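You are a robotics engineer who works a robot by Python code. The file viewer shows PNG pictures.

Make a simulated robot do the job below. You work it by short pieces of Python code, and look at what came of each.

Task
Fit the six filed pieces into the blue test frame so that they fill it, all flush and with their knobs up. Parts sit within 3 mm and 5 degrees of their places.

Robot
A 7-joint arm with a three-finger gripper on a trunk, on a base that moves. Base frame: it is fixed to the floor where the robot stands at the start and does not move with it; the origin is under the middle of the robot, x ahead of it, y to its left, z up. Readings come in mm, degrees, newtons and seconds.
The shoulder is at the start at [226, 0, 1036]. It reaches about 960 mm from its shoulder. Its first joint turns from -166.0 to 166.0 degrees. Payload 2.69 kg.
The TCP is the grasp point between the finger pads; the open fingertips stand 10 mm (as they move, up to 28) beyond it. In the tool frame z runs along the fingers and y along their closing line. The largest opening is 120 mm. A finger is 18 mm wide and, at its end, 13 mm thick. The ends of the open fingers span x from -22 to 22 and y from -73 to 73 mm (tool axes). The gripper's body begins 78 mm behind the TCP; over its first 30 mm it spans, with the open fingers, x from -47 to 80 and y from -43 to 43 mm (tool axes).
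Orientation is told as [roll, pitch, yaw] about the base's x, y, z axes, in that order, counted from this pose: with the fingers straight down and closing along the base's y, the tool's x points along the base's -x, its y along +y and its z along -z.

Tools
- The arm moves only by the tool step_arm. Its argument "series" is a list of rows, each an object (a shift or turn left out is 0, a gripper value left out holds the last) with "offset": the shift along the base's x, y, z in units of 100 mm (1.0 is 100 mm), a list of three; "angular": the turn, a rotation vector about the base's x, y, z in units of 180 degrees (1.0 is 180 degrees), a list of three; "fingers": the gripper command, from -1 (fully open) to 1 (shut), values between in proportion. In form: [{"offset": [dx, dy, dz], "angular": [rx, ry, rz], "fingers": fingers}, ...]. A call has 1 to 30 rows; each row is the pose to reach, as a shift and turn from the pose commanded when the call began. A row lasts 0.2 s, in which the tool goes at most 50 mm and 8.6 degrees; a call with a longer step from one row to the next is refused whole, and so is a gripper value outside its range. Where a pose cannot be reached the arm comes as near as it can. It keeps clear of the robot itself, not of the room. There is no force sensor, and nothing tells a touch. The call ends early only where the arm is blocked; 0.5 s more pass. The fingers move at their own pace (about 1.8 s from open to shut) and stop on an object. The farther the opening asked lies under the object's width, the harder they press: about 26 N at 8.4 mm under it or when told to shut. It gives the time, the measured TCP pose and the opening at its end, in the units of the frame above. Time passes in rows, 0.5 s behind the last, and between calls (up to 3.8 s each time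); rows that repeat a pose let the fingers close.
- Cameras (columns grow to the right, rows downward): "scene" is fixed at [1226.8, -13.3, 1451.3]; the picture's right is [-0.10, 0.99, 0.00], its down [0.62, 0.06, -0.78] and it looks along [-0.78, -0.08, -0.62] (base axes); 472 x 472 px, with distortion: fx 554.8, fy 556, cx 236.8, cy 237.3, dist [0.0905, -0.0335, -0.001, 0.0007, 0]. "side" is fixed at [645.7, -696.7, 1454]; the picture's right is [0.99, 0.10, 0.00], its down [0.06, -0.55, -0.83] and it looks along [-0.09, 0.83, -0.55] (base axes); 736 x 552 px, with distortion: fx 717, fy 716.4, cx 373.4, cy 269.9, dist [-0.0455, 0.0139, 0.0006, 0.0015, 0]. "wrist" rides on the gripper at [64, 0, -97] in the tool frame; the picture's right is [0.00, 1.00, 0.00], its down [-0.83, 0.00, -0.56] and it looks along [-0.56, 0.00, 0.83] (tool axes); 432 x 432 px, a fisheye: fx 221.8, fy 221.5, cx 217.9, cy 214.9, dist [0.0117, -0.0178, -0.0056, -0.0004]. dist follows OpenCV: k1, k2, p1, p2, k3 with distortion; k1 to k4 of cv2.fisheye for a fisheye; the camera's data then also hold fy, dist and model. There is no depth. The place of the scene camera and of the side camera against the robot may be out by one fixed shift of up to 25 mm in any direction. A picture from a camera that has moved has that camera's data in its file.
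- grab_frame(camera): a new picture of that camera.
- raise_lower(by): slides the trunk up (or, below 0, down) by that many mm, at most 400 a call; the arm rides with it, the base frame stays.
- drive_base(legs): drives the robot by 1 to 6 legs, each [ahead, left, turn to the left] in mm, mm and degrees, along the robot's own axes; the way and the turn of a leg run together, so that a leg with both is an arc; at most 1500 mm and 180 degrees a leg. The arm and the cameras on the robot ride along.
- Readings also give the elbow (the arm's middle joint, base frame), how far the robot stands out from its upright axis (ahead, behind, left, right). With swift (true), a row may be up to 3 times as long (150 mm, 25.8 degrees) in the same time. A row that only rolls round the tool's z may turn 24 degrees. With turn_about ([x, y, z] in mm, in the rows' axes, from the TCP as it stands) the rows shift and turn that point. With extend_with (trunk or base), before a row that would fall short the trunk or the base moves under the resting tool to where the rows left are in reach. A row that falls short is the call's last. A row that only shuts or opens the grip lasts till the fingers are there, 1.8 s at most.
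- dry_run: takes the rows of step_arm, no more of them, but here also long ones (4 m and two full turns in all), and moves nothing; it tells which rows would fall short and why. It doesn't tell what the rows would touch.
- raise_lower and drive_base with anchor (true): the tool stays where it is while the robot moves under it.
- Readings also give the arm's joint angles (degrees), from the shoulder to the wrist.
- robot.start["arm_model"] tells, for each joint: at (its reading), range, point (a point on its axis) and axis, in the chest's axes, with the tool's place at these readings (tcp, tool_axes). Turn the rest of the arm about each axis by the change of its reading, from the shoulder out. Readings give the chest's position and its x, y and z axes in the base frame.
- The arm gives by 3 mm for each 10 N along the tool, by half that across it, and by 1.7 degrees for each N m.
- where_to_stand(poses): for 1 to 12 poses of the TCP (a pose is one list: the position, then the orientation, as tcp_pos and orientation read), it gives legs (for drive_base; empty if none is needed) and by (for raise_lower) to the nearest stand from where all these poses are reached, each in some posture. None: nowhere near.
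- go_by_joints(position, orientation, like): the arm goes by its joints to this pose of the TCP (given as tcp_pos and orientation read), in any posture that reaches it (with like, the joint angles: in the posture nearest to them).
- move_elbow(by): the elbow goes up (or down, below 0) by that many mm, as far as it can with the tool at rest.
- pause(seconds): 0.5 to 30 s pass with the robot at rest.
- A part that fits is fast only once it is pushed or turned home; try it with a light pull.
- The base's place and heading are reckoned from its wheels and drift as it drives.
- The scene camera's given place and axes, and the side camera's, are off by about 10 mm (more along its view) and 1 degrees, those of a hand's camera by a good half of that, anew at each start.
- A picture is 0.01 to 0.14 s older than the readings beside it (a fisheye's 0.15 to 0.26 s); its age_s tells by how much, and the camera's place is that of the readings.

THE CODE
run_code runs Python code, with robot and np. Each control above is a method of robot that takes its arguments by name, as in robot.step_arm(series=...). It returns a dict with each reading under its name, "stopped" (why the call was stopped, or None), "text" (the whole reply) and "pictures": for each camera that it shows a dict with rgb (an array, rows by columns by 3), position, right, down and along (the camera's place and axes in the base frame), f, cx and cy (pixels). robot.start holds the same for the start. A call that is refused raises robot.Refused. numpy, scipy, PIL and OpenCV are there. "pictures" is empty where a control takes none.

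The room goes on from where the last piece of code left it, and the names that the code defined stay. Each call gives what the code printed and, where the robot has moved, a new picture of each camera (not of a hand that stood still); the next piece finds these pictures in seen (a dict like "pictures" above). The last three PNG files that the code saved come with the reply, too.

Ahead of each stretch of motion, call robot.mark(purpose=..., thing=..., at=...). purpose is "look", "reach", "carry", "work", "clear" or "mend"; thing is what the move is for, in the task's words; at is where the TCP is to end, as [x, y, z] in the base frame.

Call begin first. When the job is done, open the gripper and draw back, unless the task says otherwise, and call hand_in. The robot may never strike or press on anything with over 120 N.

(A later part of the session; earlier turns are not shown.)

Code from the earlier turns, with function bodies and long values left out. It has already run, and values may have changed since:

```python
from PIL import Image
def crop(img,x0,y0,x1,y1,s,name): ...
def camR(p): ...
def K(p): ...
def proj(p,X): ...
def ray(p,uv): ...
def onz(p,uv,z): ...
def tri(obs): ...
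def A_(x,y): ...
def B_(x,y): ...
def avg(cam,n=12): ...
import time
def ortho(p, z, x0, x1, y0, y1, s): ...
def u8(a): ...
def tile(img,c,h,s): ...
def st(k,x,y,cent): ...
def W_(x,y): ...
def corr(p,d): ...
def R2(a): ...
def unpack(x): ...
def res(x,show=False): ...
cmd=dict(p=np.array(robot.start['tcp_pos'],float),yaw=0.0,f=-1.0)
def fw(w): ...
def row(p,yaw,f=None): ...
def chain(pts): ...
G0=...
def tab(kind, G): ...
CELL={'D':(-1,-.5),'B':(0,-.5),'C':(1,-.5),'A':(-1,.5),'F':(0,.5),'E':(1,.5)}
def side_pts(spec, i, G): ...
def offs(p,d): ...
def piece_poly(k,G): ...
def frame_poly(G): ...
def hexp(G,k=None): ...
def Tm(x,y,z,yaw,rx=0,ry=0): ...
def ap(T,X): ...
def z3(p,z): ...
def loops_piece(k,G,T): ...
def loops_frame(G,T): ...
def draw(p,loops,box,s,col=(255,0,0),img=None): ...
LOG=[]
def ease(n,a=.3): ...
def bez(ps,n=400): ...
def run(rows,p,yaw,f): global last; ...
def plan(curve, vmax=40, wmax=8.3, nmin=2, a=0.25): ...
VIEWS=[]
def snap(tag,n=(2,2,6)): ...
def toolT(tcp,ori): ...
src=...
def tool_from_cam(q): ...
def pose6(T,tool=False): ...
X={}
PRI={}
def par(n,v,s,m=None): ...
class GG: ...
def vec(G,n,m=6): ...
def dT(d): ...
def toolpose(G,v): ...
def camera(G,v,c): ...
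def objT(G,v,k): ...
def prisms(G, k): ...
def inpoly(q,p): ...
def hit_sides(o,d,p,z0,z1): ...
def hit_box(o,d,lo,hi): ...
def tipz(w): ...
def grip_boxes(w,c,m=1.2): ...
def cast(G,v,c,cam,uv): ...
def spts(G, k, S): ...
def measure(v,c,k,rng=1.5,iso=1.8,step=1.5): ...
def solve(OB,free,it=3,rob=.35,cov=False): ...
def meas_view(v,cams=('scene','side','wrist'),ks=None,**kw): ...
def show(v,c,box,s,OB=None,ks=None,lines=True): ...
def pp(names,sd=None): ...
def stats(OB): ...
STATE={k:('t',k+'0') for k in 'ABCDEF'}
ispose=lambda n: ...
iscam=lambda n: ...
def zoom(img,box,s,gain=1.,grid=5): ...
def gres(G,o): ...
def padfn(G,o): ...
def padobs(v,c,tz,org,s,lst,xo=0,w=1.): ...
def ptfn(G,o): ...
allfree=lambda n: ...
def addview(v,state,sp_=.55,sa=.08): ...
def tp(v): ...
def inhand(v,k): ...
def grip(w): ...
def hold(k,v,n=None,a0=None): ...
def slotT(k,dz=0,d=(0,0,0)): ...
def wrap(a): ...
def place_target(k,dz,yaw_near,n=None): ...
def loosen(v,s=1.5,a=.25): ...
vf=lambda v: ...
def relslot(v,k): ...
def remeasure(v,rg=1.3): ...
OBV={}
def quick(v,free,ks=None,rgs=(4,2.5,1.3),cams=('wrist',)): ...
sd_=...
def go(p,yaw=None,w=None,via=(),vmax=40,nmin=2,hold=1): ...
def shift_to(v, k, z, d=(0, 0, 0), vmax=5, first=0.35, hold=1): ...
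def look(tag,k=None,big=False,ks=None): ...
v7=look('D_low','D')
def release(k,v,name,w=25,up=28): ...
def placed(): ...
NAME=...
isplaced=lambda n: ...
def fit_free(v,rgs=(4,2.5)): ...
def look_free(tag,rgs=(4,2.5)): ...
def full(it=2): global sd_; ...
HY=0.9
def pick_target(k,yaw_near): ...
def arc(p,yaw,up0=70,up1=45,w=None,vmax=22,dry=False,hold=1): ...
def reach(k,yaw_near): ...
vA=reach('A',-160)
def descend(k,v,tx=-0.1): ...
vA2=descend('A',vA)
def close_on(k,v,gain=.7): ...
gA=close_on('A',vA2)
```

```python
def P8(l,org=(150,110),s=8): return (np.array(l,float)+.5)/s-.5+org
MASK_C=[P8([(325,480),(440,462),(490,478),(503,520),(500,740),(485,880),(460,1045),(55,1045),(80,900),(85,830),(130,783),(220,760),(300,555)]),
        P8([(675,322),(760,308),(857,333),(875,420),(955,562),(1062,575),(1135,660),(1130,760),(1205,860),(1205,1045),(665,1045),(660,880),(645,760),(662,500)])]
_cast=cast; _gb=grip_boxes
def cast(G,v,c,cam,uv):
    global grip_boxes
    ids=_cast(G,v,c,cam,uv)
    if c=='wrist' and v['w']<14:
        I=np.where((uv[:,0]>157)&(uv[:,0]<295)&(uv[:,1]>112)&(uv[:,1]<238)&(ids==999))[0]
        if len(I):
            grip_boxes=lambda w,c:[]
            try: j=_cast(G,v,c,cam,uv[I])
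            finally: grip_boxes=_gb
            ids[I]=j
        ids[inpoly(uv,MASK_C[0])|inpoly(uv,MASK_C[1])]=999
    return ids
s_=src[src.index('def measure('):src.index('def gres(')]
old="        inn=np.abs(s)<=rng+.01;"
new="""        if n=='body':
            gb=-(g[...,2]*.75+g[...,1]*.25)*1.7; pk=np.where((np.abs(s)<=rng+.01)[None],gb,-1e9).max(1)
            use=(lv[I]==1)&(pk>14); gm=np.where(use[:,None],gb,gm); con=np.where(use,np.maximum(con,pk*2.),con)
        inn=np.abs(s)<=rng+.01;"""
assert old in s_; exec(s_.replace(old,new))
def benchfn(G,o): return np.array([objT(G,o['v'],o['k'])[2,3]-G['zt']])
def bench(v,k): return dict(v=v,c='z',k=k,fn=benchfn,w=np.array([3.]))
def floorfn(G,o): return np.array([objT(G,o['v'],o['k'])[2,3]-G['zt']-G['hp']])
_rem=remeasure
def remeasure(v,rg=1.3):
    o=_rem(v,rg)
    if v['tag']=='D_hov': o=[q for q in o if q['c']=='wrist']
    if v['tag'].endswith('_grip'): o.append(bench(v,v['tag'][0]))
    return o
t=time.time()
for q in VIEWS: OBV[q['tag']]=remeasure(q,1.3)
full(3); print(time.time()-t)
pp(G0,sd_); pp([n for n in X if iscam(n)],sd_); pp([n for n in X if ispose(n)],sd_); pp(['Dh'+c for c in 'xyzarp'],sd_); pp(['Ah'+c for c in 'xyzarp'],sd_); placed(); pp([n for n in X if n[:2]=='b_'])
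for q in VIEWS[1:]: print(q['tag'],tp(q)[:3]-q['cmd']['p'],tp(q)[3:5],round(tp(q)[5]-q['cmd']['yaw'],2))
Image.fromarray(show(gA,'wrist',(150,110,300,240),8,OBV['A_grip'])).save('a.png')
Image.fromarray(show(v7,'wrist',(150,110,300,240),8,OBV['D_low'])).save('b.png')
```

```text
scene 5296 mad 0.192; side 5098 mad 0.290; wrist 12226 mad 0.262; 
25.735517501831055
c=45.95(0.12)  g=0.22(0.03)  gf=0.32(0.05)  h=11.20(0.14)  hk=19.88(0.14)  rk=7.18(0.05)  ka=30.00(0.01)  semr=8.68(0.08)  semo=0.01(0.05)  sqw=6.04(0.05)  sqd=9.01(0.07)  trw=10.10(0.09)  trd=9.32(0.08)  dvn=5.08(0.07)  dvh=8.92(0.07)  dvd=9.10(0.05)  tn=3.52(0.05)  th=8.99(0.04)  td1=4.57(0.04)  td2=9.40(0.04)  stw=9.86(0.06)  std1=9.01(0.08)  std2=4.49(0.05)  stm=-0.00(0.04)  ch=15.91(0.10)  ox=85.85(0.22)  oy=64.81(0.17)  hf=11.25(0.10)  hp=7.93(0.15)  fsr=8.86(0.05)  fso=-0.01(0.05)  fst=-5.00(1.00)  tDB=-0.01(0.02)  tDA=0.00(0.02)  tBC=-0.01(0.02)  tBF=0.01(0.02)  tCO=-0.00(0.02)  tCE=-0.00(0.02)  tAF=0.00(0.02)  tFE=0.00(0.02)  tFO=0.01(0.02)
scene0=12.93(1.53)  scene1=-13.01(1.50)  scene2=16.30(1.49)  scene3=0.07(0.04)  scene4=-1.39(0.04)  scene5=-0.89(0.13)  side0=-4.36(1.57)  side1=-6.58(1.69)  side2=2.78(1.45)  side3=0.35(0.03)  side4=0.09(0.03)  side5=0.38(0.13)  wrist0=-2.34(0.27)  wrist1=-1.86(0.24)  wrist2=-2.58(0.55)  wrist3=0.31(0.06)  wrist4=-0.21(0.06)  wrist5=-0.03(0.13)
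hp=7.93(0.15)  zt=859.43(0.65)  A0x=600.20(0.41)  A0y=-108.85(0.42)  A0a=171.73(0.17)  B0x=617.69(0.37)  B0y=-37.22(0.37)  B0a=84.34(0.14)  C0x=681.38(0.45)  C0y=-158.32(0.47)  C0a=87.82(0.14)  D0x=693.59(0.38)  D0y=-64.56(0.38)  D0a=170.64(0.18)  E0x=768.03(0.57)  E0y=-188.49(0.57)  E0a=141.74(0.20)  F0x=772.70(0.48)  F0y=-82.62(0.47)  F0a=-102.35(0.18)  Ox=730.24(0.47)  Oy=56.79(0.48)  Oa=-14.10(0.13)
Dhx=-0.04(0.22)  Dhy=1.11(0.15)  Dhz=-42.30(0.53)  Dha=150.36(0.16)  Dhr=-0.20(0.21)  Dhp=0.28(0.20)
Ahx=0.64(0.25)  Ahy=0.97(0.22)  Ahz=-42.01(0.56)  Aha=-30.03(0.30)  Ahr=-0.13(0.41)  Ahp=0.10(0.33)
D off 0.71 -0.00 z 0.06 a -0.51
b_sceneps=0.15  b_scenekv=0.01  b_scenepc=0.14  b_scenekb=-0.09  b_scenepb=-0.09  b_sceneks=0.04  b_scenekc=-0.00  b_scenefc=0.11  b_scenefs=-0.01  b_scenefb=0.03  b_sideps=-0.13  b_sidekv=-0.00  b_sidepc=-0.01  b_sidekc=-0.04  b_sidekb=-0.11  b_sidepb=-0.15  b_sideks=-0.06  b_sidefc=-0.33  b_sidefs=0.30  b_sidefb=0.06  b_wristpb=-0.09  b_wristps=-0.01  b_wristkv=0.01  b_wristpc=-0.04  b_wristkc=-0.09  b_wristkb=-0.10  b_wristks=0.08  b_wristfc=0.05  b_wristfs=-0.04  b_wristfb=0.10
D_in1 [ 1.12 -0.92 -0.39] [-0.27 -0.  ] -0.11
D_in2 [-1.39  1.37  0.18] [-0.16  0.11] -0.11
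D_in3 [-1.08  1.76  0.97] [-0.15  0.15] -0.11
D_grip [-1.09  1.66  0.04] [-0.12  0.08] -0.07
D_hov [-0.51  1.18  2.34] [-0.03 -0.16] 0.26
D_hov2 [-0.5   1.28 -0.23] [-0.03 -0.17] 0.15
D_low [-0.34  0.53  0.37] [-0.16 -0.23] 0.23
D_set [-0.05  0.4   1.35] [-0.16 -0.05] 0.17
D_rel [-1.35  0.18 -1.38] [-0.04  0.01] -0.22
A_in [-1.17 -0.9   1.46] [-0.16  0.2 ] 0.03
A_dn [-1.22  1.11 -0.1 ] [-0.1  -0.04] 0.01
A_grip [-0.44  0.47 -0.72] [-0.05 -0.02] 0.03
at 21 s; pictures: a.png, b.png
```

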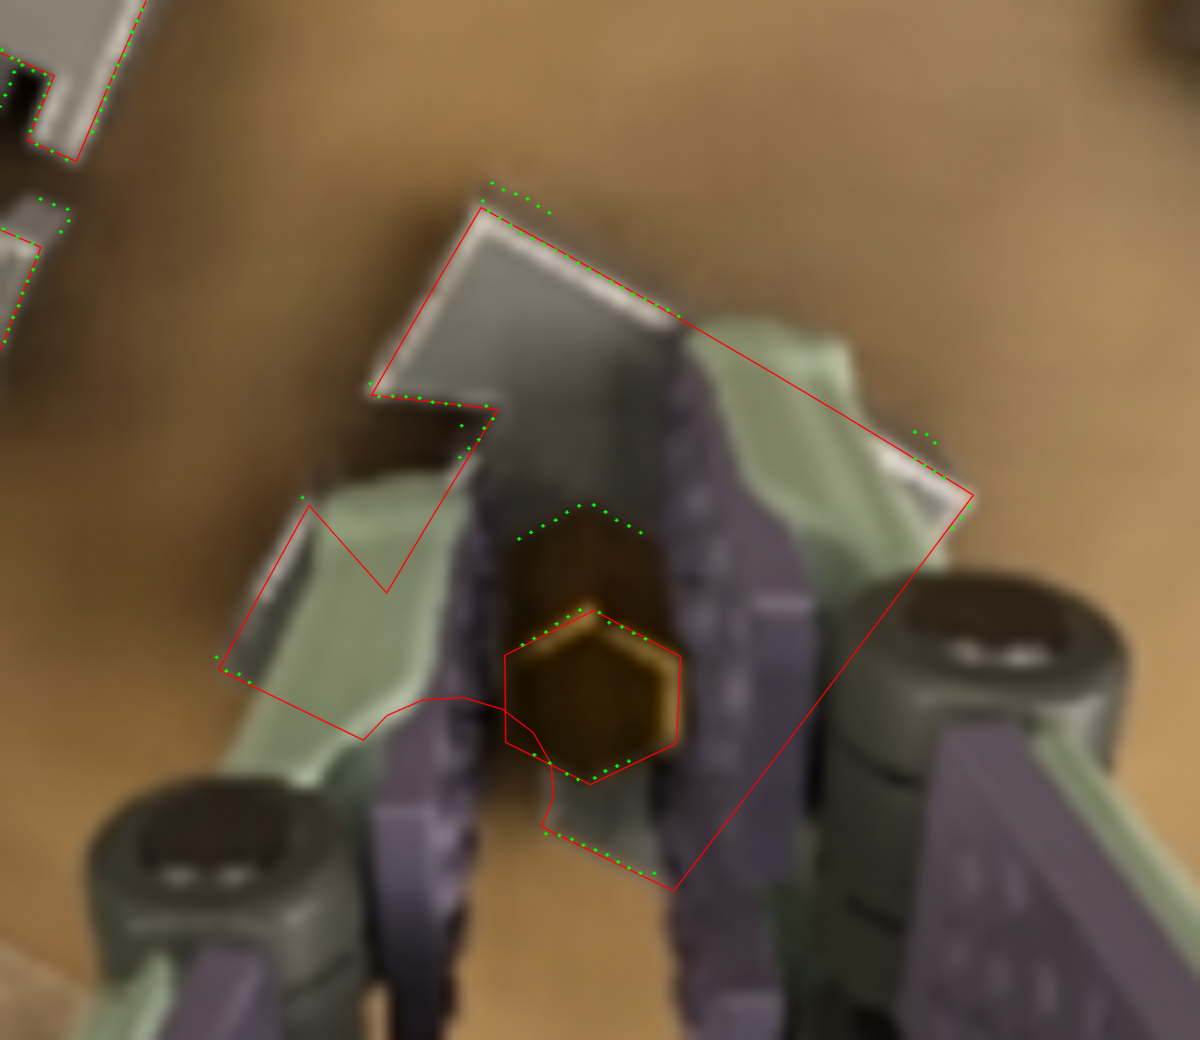

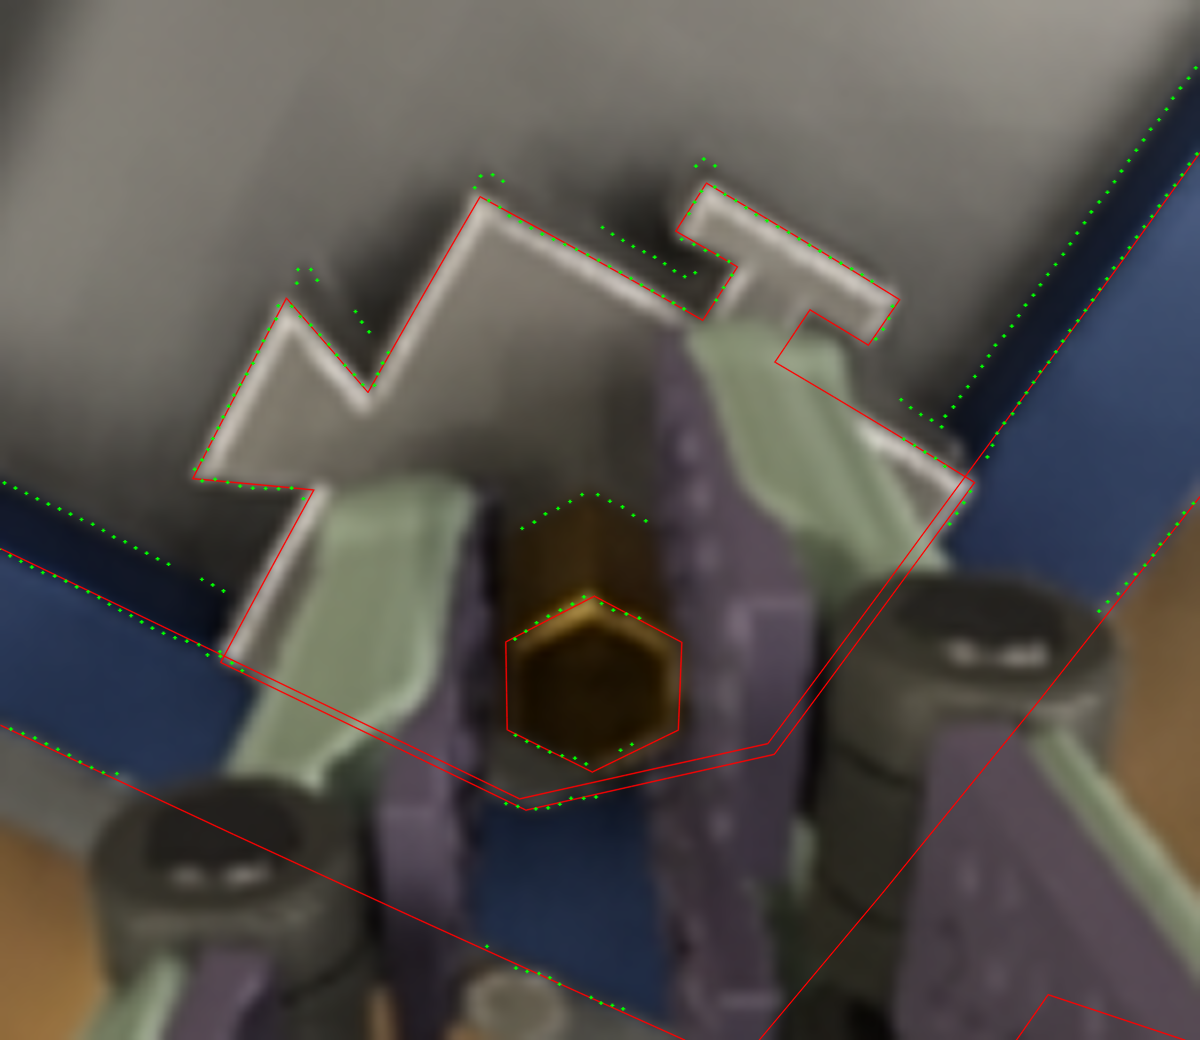

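```python
s2=s_.replace(old,"""        if n=='body':
            gb=-(g[...,2]*.75+g[...,1]*.25)*1.7; pk=np.where((np.abs(s)<=rng+.01)[None],gb,-1e9).max(1)
            use=(lv[I]==1)&(pk>14); gm=np.where(use[:,None],gb,gm); con=np.where(use,np.maximum(con,pk*2.),con)
            con=np.where(loose[I]&~(use&(pk>20)),0,con)
        inn=np.abs(s)<=rng+.01;""")
o_="        I=np.where(ok)[0]\n"
assert o_ in s2
s2=s2.replace(o_,"""        loose=np.zeros(len(ok),bool)
        if n=='body':
            idf=np.where(flip[:,None],ids[:,::-1],ids)
            loose=~ok&(lv==1)&(idf[:,:3]==own[:,None]).all(1)&(idf[:,3:]!=999).all(1)&(idf[:,3:]!=own[:,None]).all(1)&((idf[:,3]==own+1)|(idf[:,3]==0))&((idf[:,3:]==own[:,None]+1)|(idf[:,3:]==0)|(idf[:,3:]>=70)).all(1)
            oth=np.where(loose,idf[:,3],oth); ok=ok|loose
        I=np.where(ok)[0]
""")
exec(s2)
for q in VIEWS: OBV[q['tag']]=remeasure(q,1.3)
full(3)
pp(G0,sd_); pp(['Dh'+c for c in 'xyzarp'],sd_); pp(['Ah'+c for c in 'xyzarp'],sd_); placed(); pp([n for n in X if n[:7]=='b_wrist'])
Image.fromarray(show(gA,'wrist',(150,110,300,240),8,OBV['A_grip'])).save('a.png')
def arc2(p,yaw,up0=70,up1=30,vert=14,vmax=22,hold=1):
    # an arc that ends in a slow, straight drop of 'vert' mm
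    p0=cmd['p']; y0=cmd['yaw']; p=np.array(p,float); Z=np.array([0,0,1.]); q=p+Z*vert
    c=bez([np.r_[p0,y0],np.r_[p0+Z*up0/2,y0],np.r_[p0+Z*up0,y0],np.r_[q+Z*up1,yaw],np.r_[q+Z*up1/2,yaw],np.r_[q,yaw]])
    Q=plan(c,vmax); tail=[np.r_[p+Z*vert*s,yaw] for s in (.6,.25,.05,0)]
    Q=np.vstack([Q[:-1],np.r_[q,yaw],tail]) if np.linalg.norm(Q[-2,:3]-q)>5 else np.vstack([Q[:-1],np.r_[q-Z,yaw],tail])
    Q=np.vstack([Q]+[Q[-1:]]*hold)
    rows=[row(r_[:3],r_[3],cmd['f']) for r_ in Q]; print(len(rows),'rows')
    r=robot.dry_run(series=rows)
    if 'every row' not in r['text']: print(r['text']); raise RuntimeError('not run')
    return run(rows,p,yaw,cmd['f'])
def carry(k,yaw_near,d=(0,0,0),gap=7,bias=(0.6,-0.8)):
    p,yaw=place_target(k,X['hf']+gap,yaw_near); p[:2]+=R2(X['Oa'])@np.array(d[:2])+bias; yaw+=d[2]
    robot.mark(purpose='carry',thing=NAME[k],at=[float(x) for x in p-[0,0,X['hf']+gap]])
    arc2(p,yaw)
    return look2(k+'_hov',k,big=True)
def look2(tag,k,big=False):
    v=snap(tag); addview(v,STATE); loosen(v,1.5,.25); hn=STATE[k][1]
    quick(v,vf(v),ks=[q for q in list(STATE)+['O'] if q!=k],rgs=(4,2.5) if big else (2.5,))
    for rg in (1.8,1.3):
        OBV[tag]=remeasure(v,rg)
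        OB=[o for ob in OBV.values() for o in ob if o['v']['state'][k][1]==hn or (o['k'] in STATE and STATE[o['k']][0]=='f' and o['v']['state'][o['k']]==STATE[o['k']])]
        s=solve(OB,lambda n: vf(v)(n) or n.startswith(hn) or isplaced(n),it=3,rob=.4)
    stats(OBV[tag]); print(tag,'tool minus cmd',tp(v)[:3]-cmd['p'],tp(v)[3:5],round(tp(v)[5]-cmd['yaw'],2))
    pp([hn+c for c in 'xyzarp'],s); placed(); print('rel slot',relslot(v,k)); return v
hA=carry('A',16,d=(0.35,0.1,0))
def pics(v,k):
    Image.fromarray(show(v,'wrist',(120,70,330,250),7,OBV[v['tag']])).save('a.png')
    G=GG(X); c3=ap(objT(G,v,k),np.array([0,0,10.])); r_=[]
    for L_ in (True,False):
        t_=[]
        for c in ('side','scene'):
            u,w_=np.round(proj(camera(G,v,c),c3)).astype(int); t_.append(show(v,c,(u-40,w_-35,u+40,w_+35),9,OBV[v['tag']] if L_ else None,lines=L_))
        r_.append(np.hstack(t_))
    Image.fromarray(np.vstack(r_)).save('b.png')
pics(hA,'A')
```

```text
scene 5383 mad 0.194; side 5213 mad 0.289; wrist 13226 mad 0.267; 
c=45.95(0.12)  g=0.24(0.03)  gf=0.32(0.05)  h=11.24(0.14)  hk=19.87(0.14)  rk=7.20(0.05)  ka=30.00(0.01)  semr=8.69(0.08)  semo=0.01(0.05)  sqw=6.04(0.04)  sqd=8.98(0.07)  trw=10.08(0.09)  trd=9.30(0.08)  dvn=5.08(0.07)  dvh=8.89(0.07)  dvd=8.96(0.04)  tn=3.49(0.05)  th=8.97(0.04)  td1=4.59(0.04)  td2=9.41(0.04)  stw=9.82(0.06)  std1=9.01(0.09)  std2=4.49(0.05)  stm=-0.00(0.04)  ch=15.87(0.10)  ox=85.88(0.22)  oy=64.82(0.17)  hf=11.23(0.10)  hp=7.98(0.14)  fsr=8.87(0.05)  fso=-0.01(0.05)  fst=-5.00(1.00)  tDB=-0.01(0.02)  tDA=-0.01(0.02)  tBC=-0.01(0.02)  tBF=0.01(0.02)  tCO=-0.00(0.02)  tCE=-0.00(0.02)  tAF=0.00(0.02)  tFE=0.00(0.02)  tFO=0.01(0.02)
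Dhx=-0.11(0.22)  Dhy=0.95(0.14)  Dhz=-42.28(0.53)  Dha=150.19(0.15)  Dhr=-0.04(0.20)  Dhp=0.30(0.20)
Ahx=0.48(0.25)  Ahy=0.73(0.18)  Ahz=-41.97(0.55)  Aha=-30.14(0.24)  Ahr=-0.45(0.40)  Ahp=0.17(0.32)
D off 0.70 0.10 z 0.06 a -0.56
b_wristpb=-0.08  b_wristps=0.02  b_wristkv=0.00  b_wristpc=-0.01  b_wristkc=-0.10  b_wristkb=-0.11  b_wristks=0.06  b_wristfc=0.04  b_wristfs=-0.05  b_wristfb=0.09
29 rows
cmd [691.98  88.62 927.56] 16.04 | tcp [692.1, 88.0, 928.4] [-0.1, 0.0, 16.0] w 13.1 stop None t 26.6 chest [127.0, -0.3, 1037.5] [-3.2, -2.0, -0.0]
wrist 735 mad 0.361; 
scene 505 mad 0.211; side 629 mad 0.269; wrist 845 mad 0.326; 
A_hov tool minus cmd [0.06 0.4  0.27] [ 0.11 -0.17] 0.2
Ahx=0.46(0.09)  Ahy=0.80(0.09)  Ahz=-41.85(0.12)  Aha=-30.05(0.13)  Ahr=-0.11(0.28)  Ahp=0.17(0.26)
D off 0.75 0.09 z 0.10 a -0.58
rel slot [ 1.1   0.05 18.62  0.07  0.07  0.29]
at 27 s; pictures: scene, wrist, side, a.png, b.png
```

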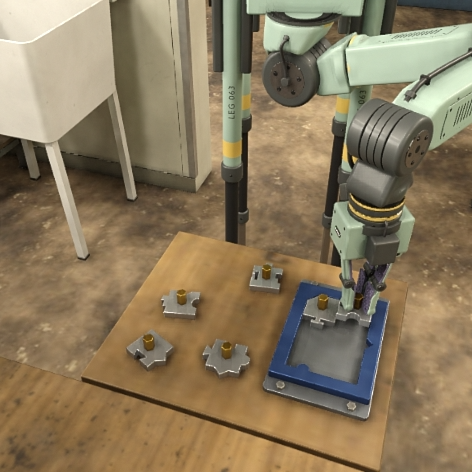

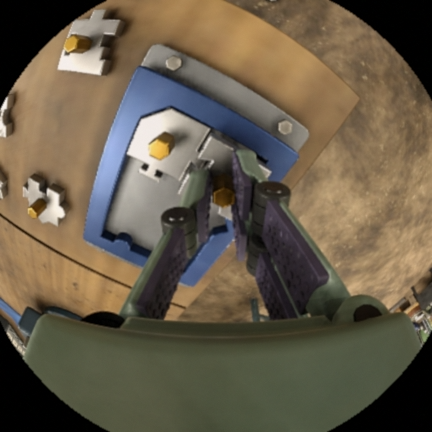

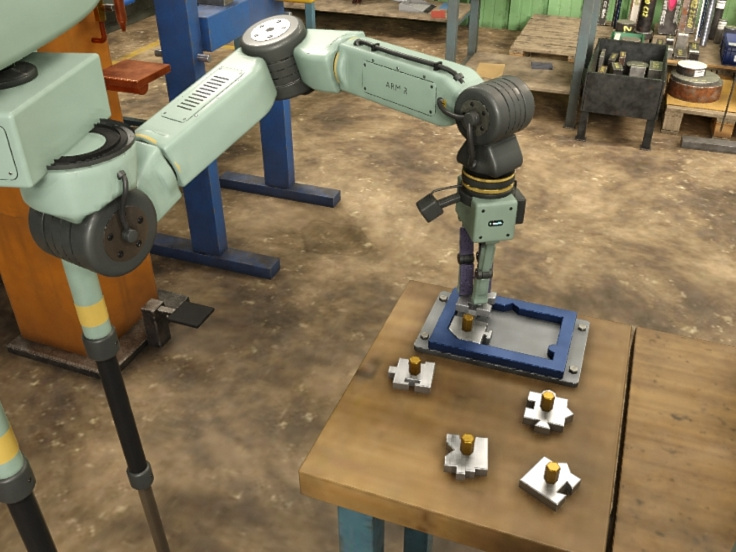

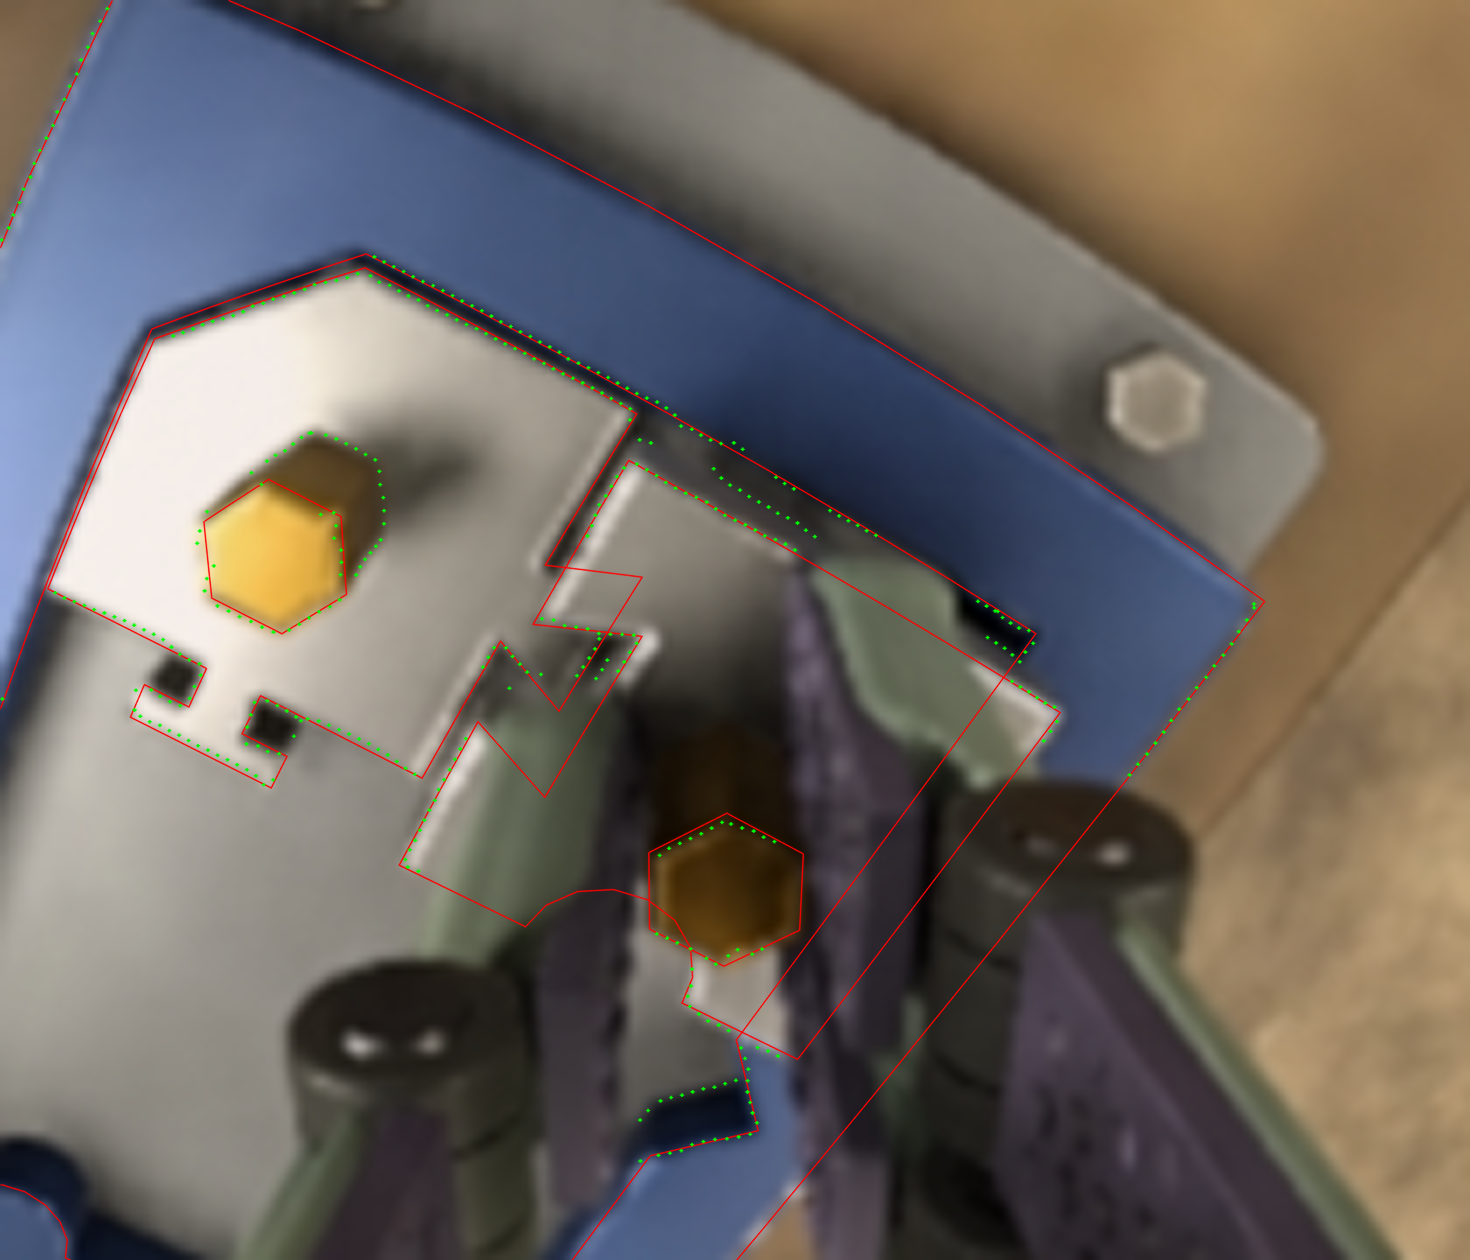

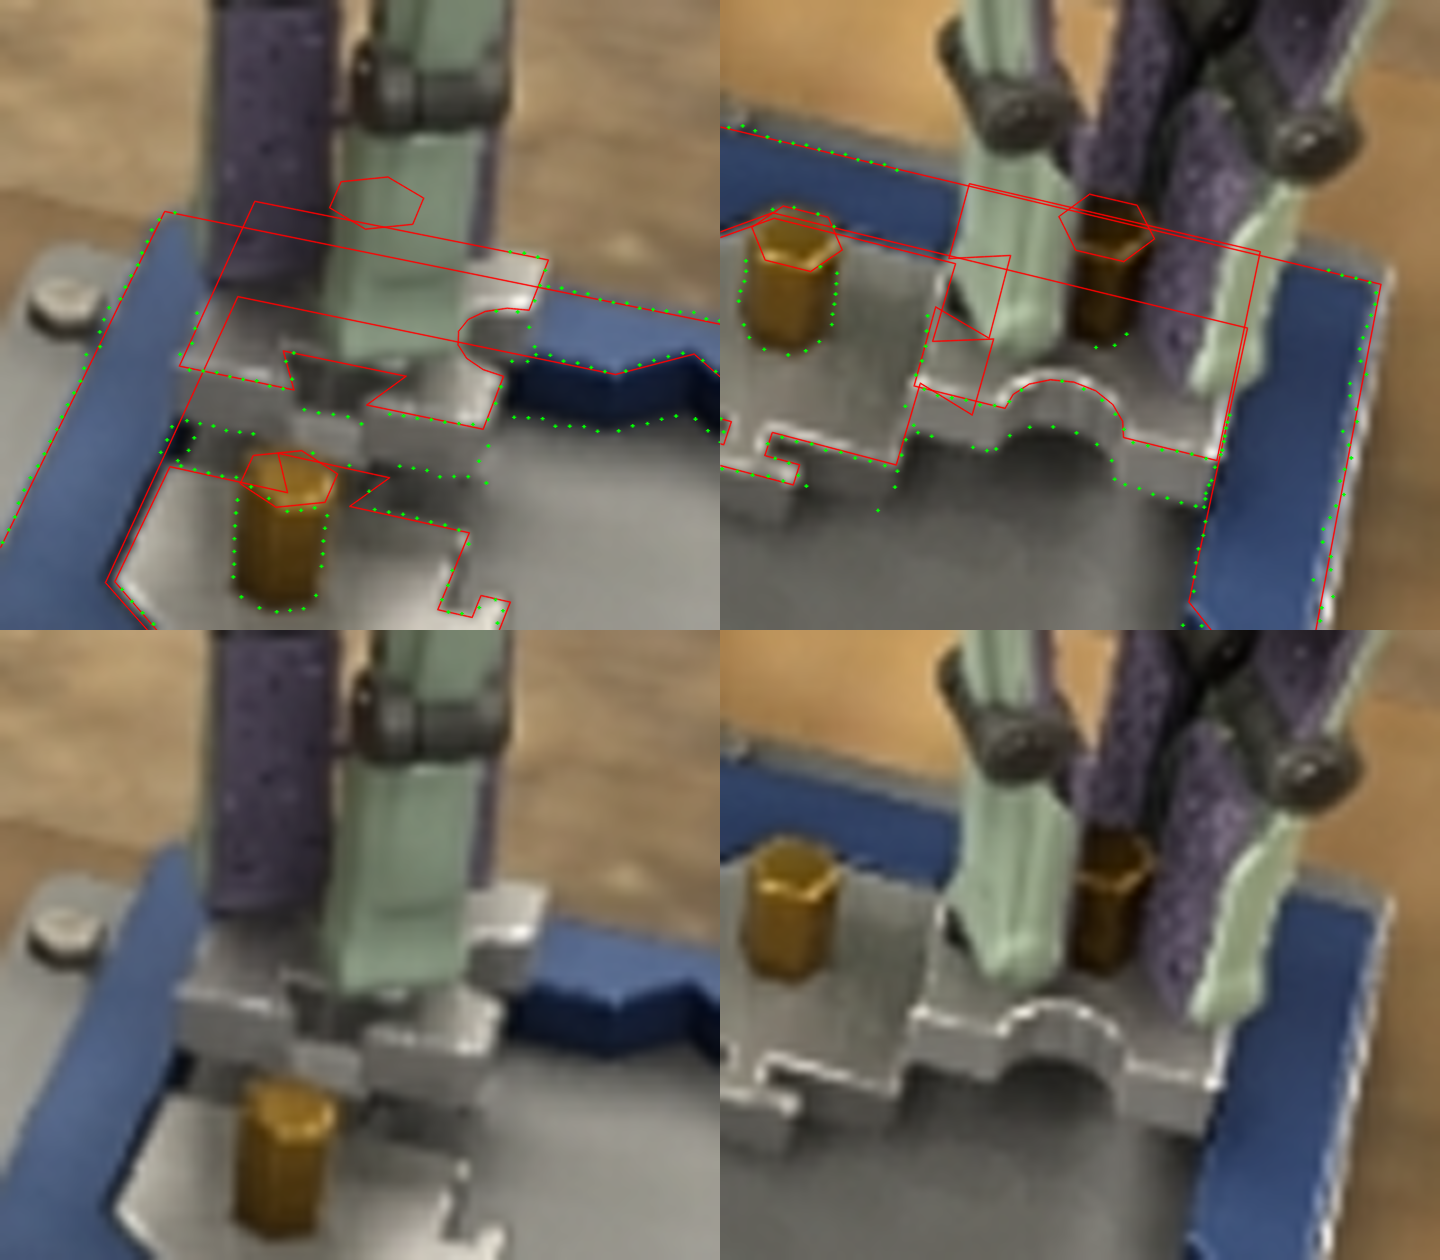

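```python
from scipy.optimize import minimize
def dens(p,st=1.):
    q=np.roll(p,-1,0); return np.vstack([a+(b-a)*np.linspace(0,1,max(2,int(np.linalg.norm(b-a)/st)+1))[:-1,None] for a,b in zip(p,q)])
def sdist(q,p):
    a=p[None]; e=(np.roll(p,-1,0)-p)[None]; w=q[:,None]-a
    t=np.clip((w*e).sum(2)/(e*e).sum(2),0,1); d=np.linalg.norm(w-t[...,None]*e,axis=2).min(1)
    return np.where(inpoly(q,p),-d,d)
def polyat(k,d): return piece_poly(k,GG(X))@R2(d[2]).T+np.array(CELL[k])*X['c']+np.array(d[:2])
def offof(k):
    n=STATE[k][1]; return np.array([X[n+'x']-CELL[k][0]*X['c'],X[n+'y']-CELL[k][1]*X['c'],X[n+'a']])
def clear(k,d,detail=False):
    p=polyat(k,d); F=frame_poly(GG(X)); c={'O':min((-sdist(p,F)).min(),sdist(F,p).min())}
    for j,s in STATE.items():
        if s[0]=='f' and j!=k:
            q=polyat(j,offof(j)); c[j]=min(sdist(p,q).min(),sdist(q,p).min())
    return {a:round(float(b),2) for a,b in c.items()} if detail else min(c.values())
def best(k):
    f=lambda d:-clear(k,d)+.03*(d[0]**2+d[1]**2)+.02*d[2]**2
    r=min([minimize(f,x0,method='Nelder-Mead',options=dict(initial_simplex=np.array(x0)+np.vstack([np.zeros(3),np.eye(3)*.4]))) for x0 in ([0,0,0],[.5,0,-.3],[-.3,.3,.3])],key=lambda r:r.fun)
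    print('best',r.x,clear(k,r.x,True)); return r.x
e=relslot(hA,'A'); print('now',clear('A',e[[0,1,5]],True)); b=best('A')
shift_to(hA,'A',9.5,b,vmax=2.5)
hA2=look2('A_mouth','A'); pics(hA2,'A')
```

```text
now {'O': 0.39, 'D': 0.1}
best [ 1.03  0.18 -0.04] {'O': 0.36, 'D': 0.36}
cmd [691.94  88.76 918.44] 15.71 | tcp [691.6, 89.2, 916.3] [-0.1, -0.1, 15.6] w 13.1 stop None t 28.3 chest [127.0, -0.3, 1037.5] [-3.2, -2.0, -0.0]
wrist 645 mad 0.454; 
scene 491 mad 0.202; side 608 mad 0.280; wrist 733 mad 0.336; 
A_mouth tool minus cmd [ 0.23  0.31 -1.85] [ 0.11 -0.13] 0.5
Ahx=0.50(0.07)  Ahy=0.82(0.07)  Ahz=-41.82(0.09)  Aha=-30.02(0.11)  Ahr=0.01(0.23)  Ahp=0.06(0.22)
D off 0.78 0.08 z 0.13 a -0.57
rel slot [ 1.2   0.17  7.41  0.18 -0.    0.29]
at 28 s; pictures: scene, wrist, side, a.png, b.png
```

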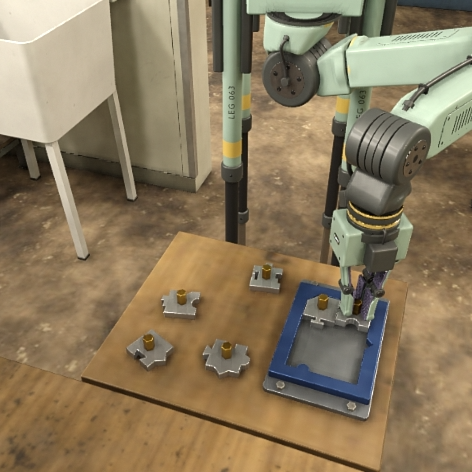

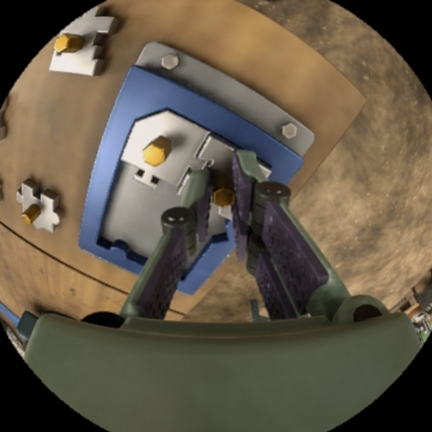

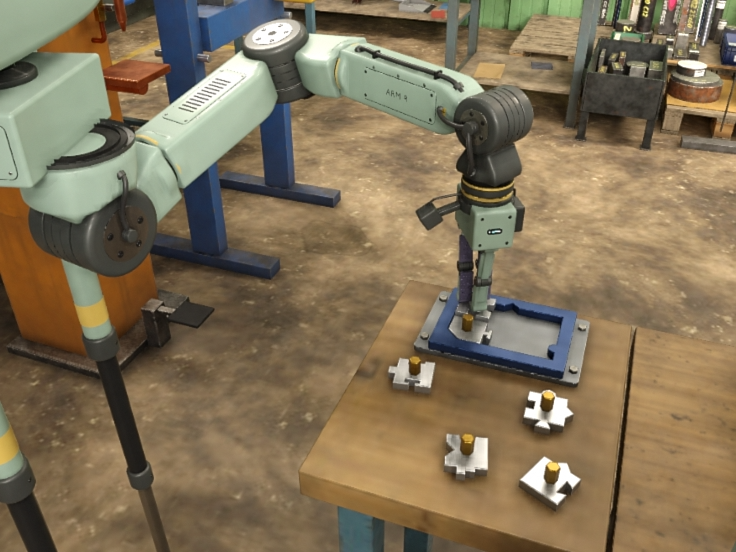

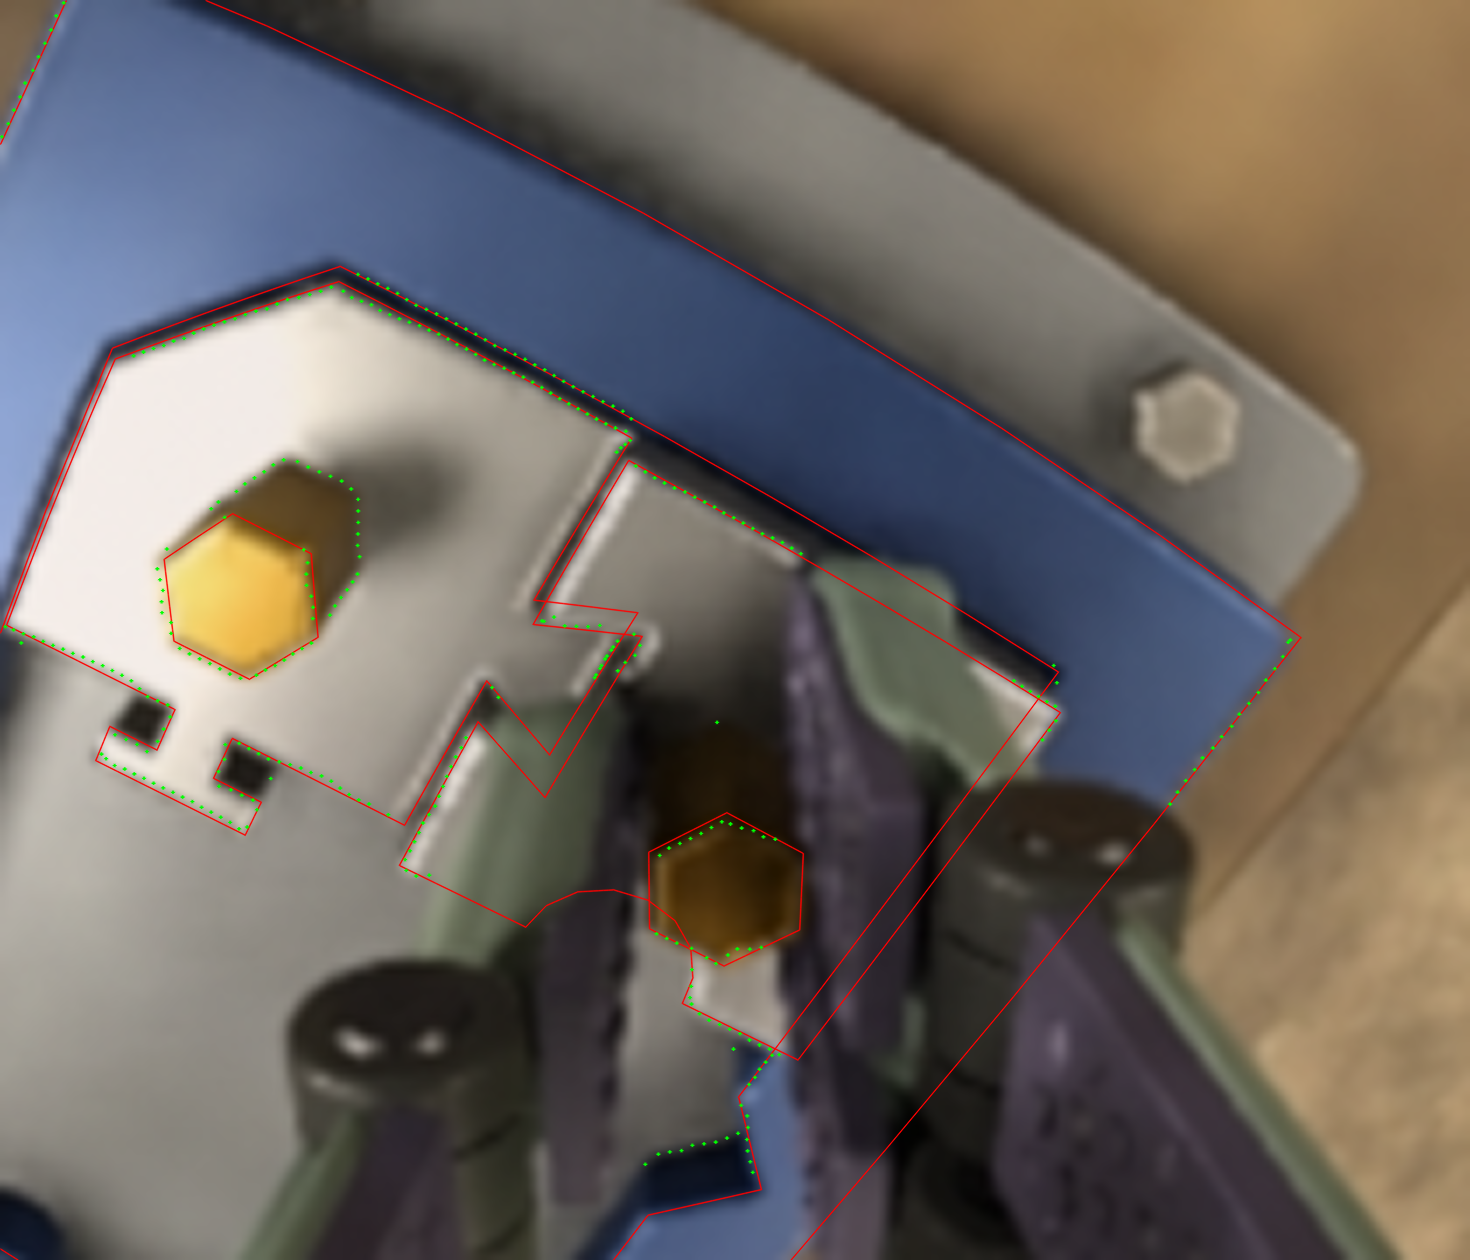

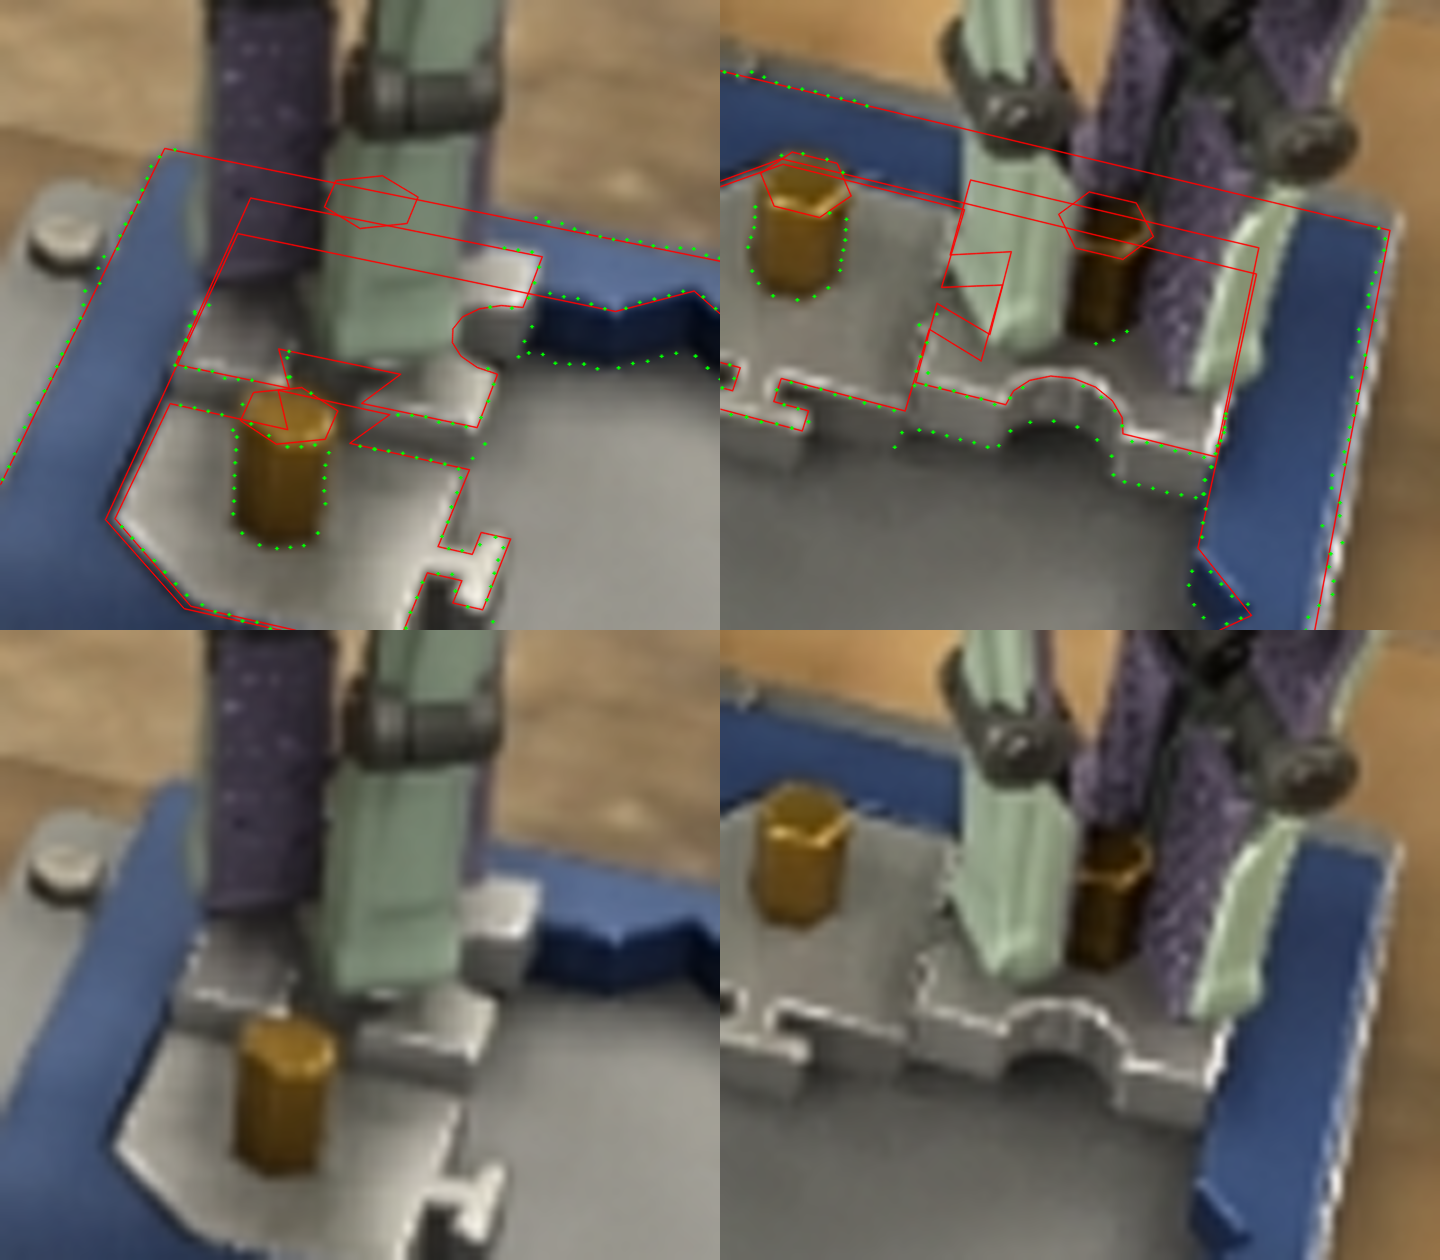

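```python
def renew():
    # placed pieces may have been nudged: give them fresh pose variables
    global GEN
    GEN+=1
    for k,s in list(STATE.items()):
        if s[0]=='f':
            n='%sf%d_'%(k,GEN)
            for c,sg in zip('xya',(.6,.6,.8)): par(n+c,X[s[1]+c],sg)
            par(n+'z',0.05,.1); STATE[k]=('f',n)
GEN=0
isplaced=lambda n: any(s[0]=='f' and n[:-1]==s[1] for s in STATE.values())
shift_to(hA2,'A',-0.2,(-0.3,0.05,0.1),vmax=2.5)
renew()
hA3=look2('A_set','A'); pics(hA3,'A')
```

```text
cmd [690.45  89.01 910.83] 15.52 | tcp [690.0, 89.0, 911.4] [-0.3, -0.2, 15.6] w 13.1 stop None t 29.6 chest [127.2, -0.3, 1037.5] [-3.2, -2.0, -0.0]
wrist 589 mad 0.439; 
scene 471 mad 0.226; side 577 mad 0.302; wrist 643 mad 0.315; 
A_set tool minus cmd [0.38 0.49 1.18] [-0.03 -0.21] 0.18
Ahx=0.50(0.07)  Ahy=0.85(0.06)  Ahz=-41.91(0.08)  Aha=-29.98(0.10)  Ahr=0.03(0.21)  Ahp=0.18(0.19)
D off 0.42 0.14 z 0.09 a 0.13
rel slot [-0.09  0.22  2.75  0.1  -0.03 -0.18]
at 30 s; pictures: scene, wrist, side, a.png, b.png
```

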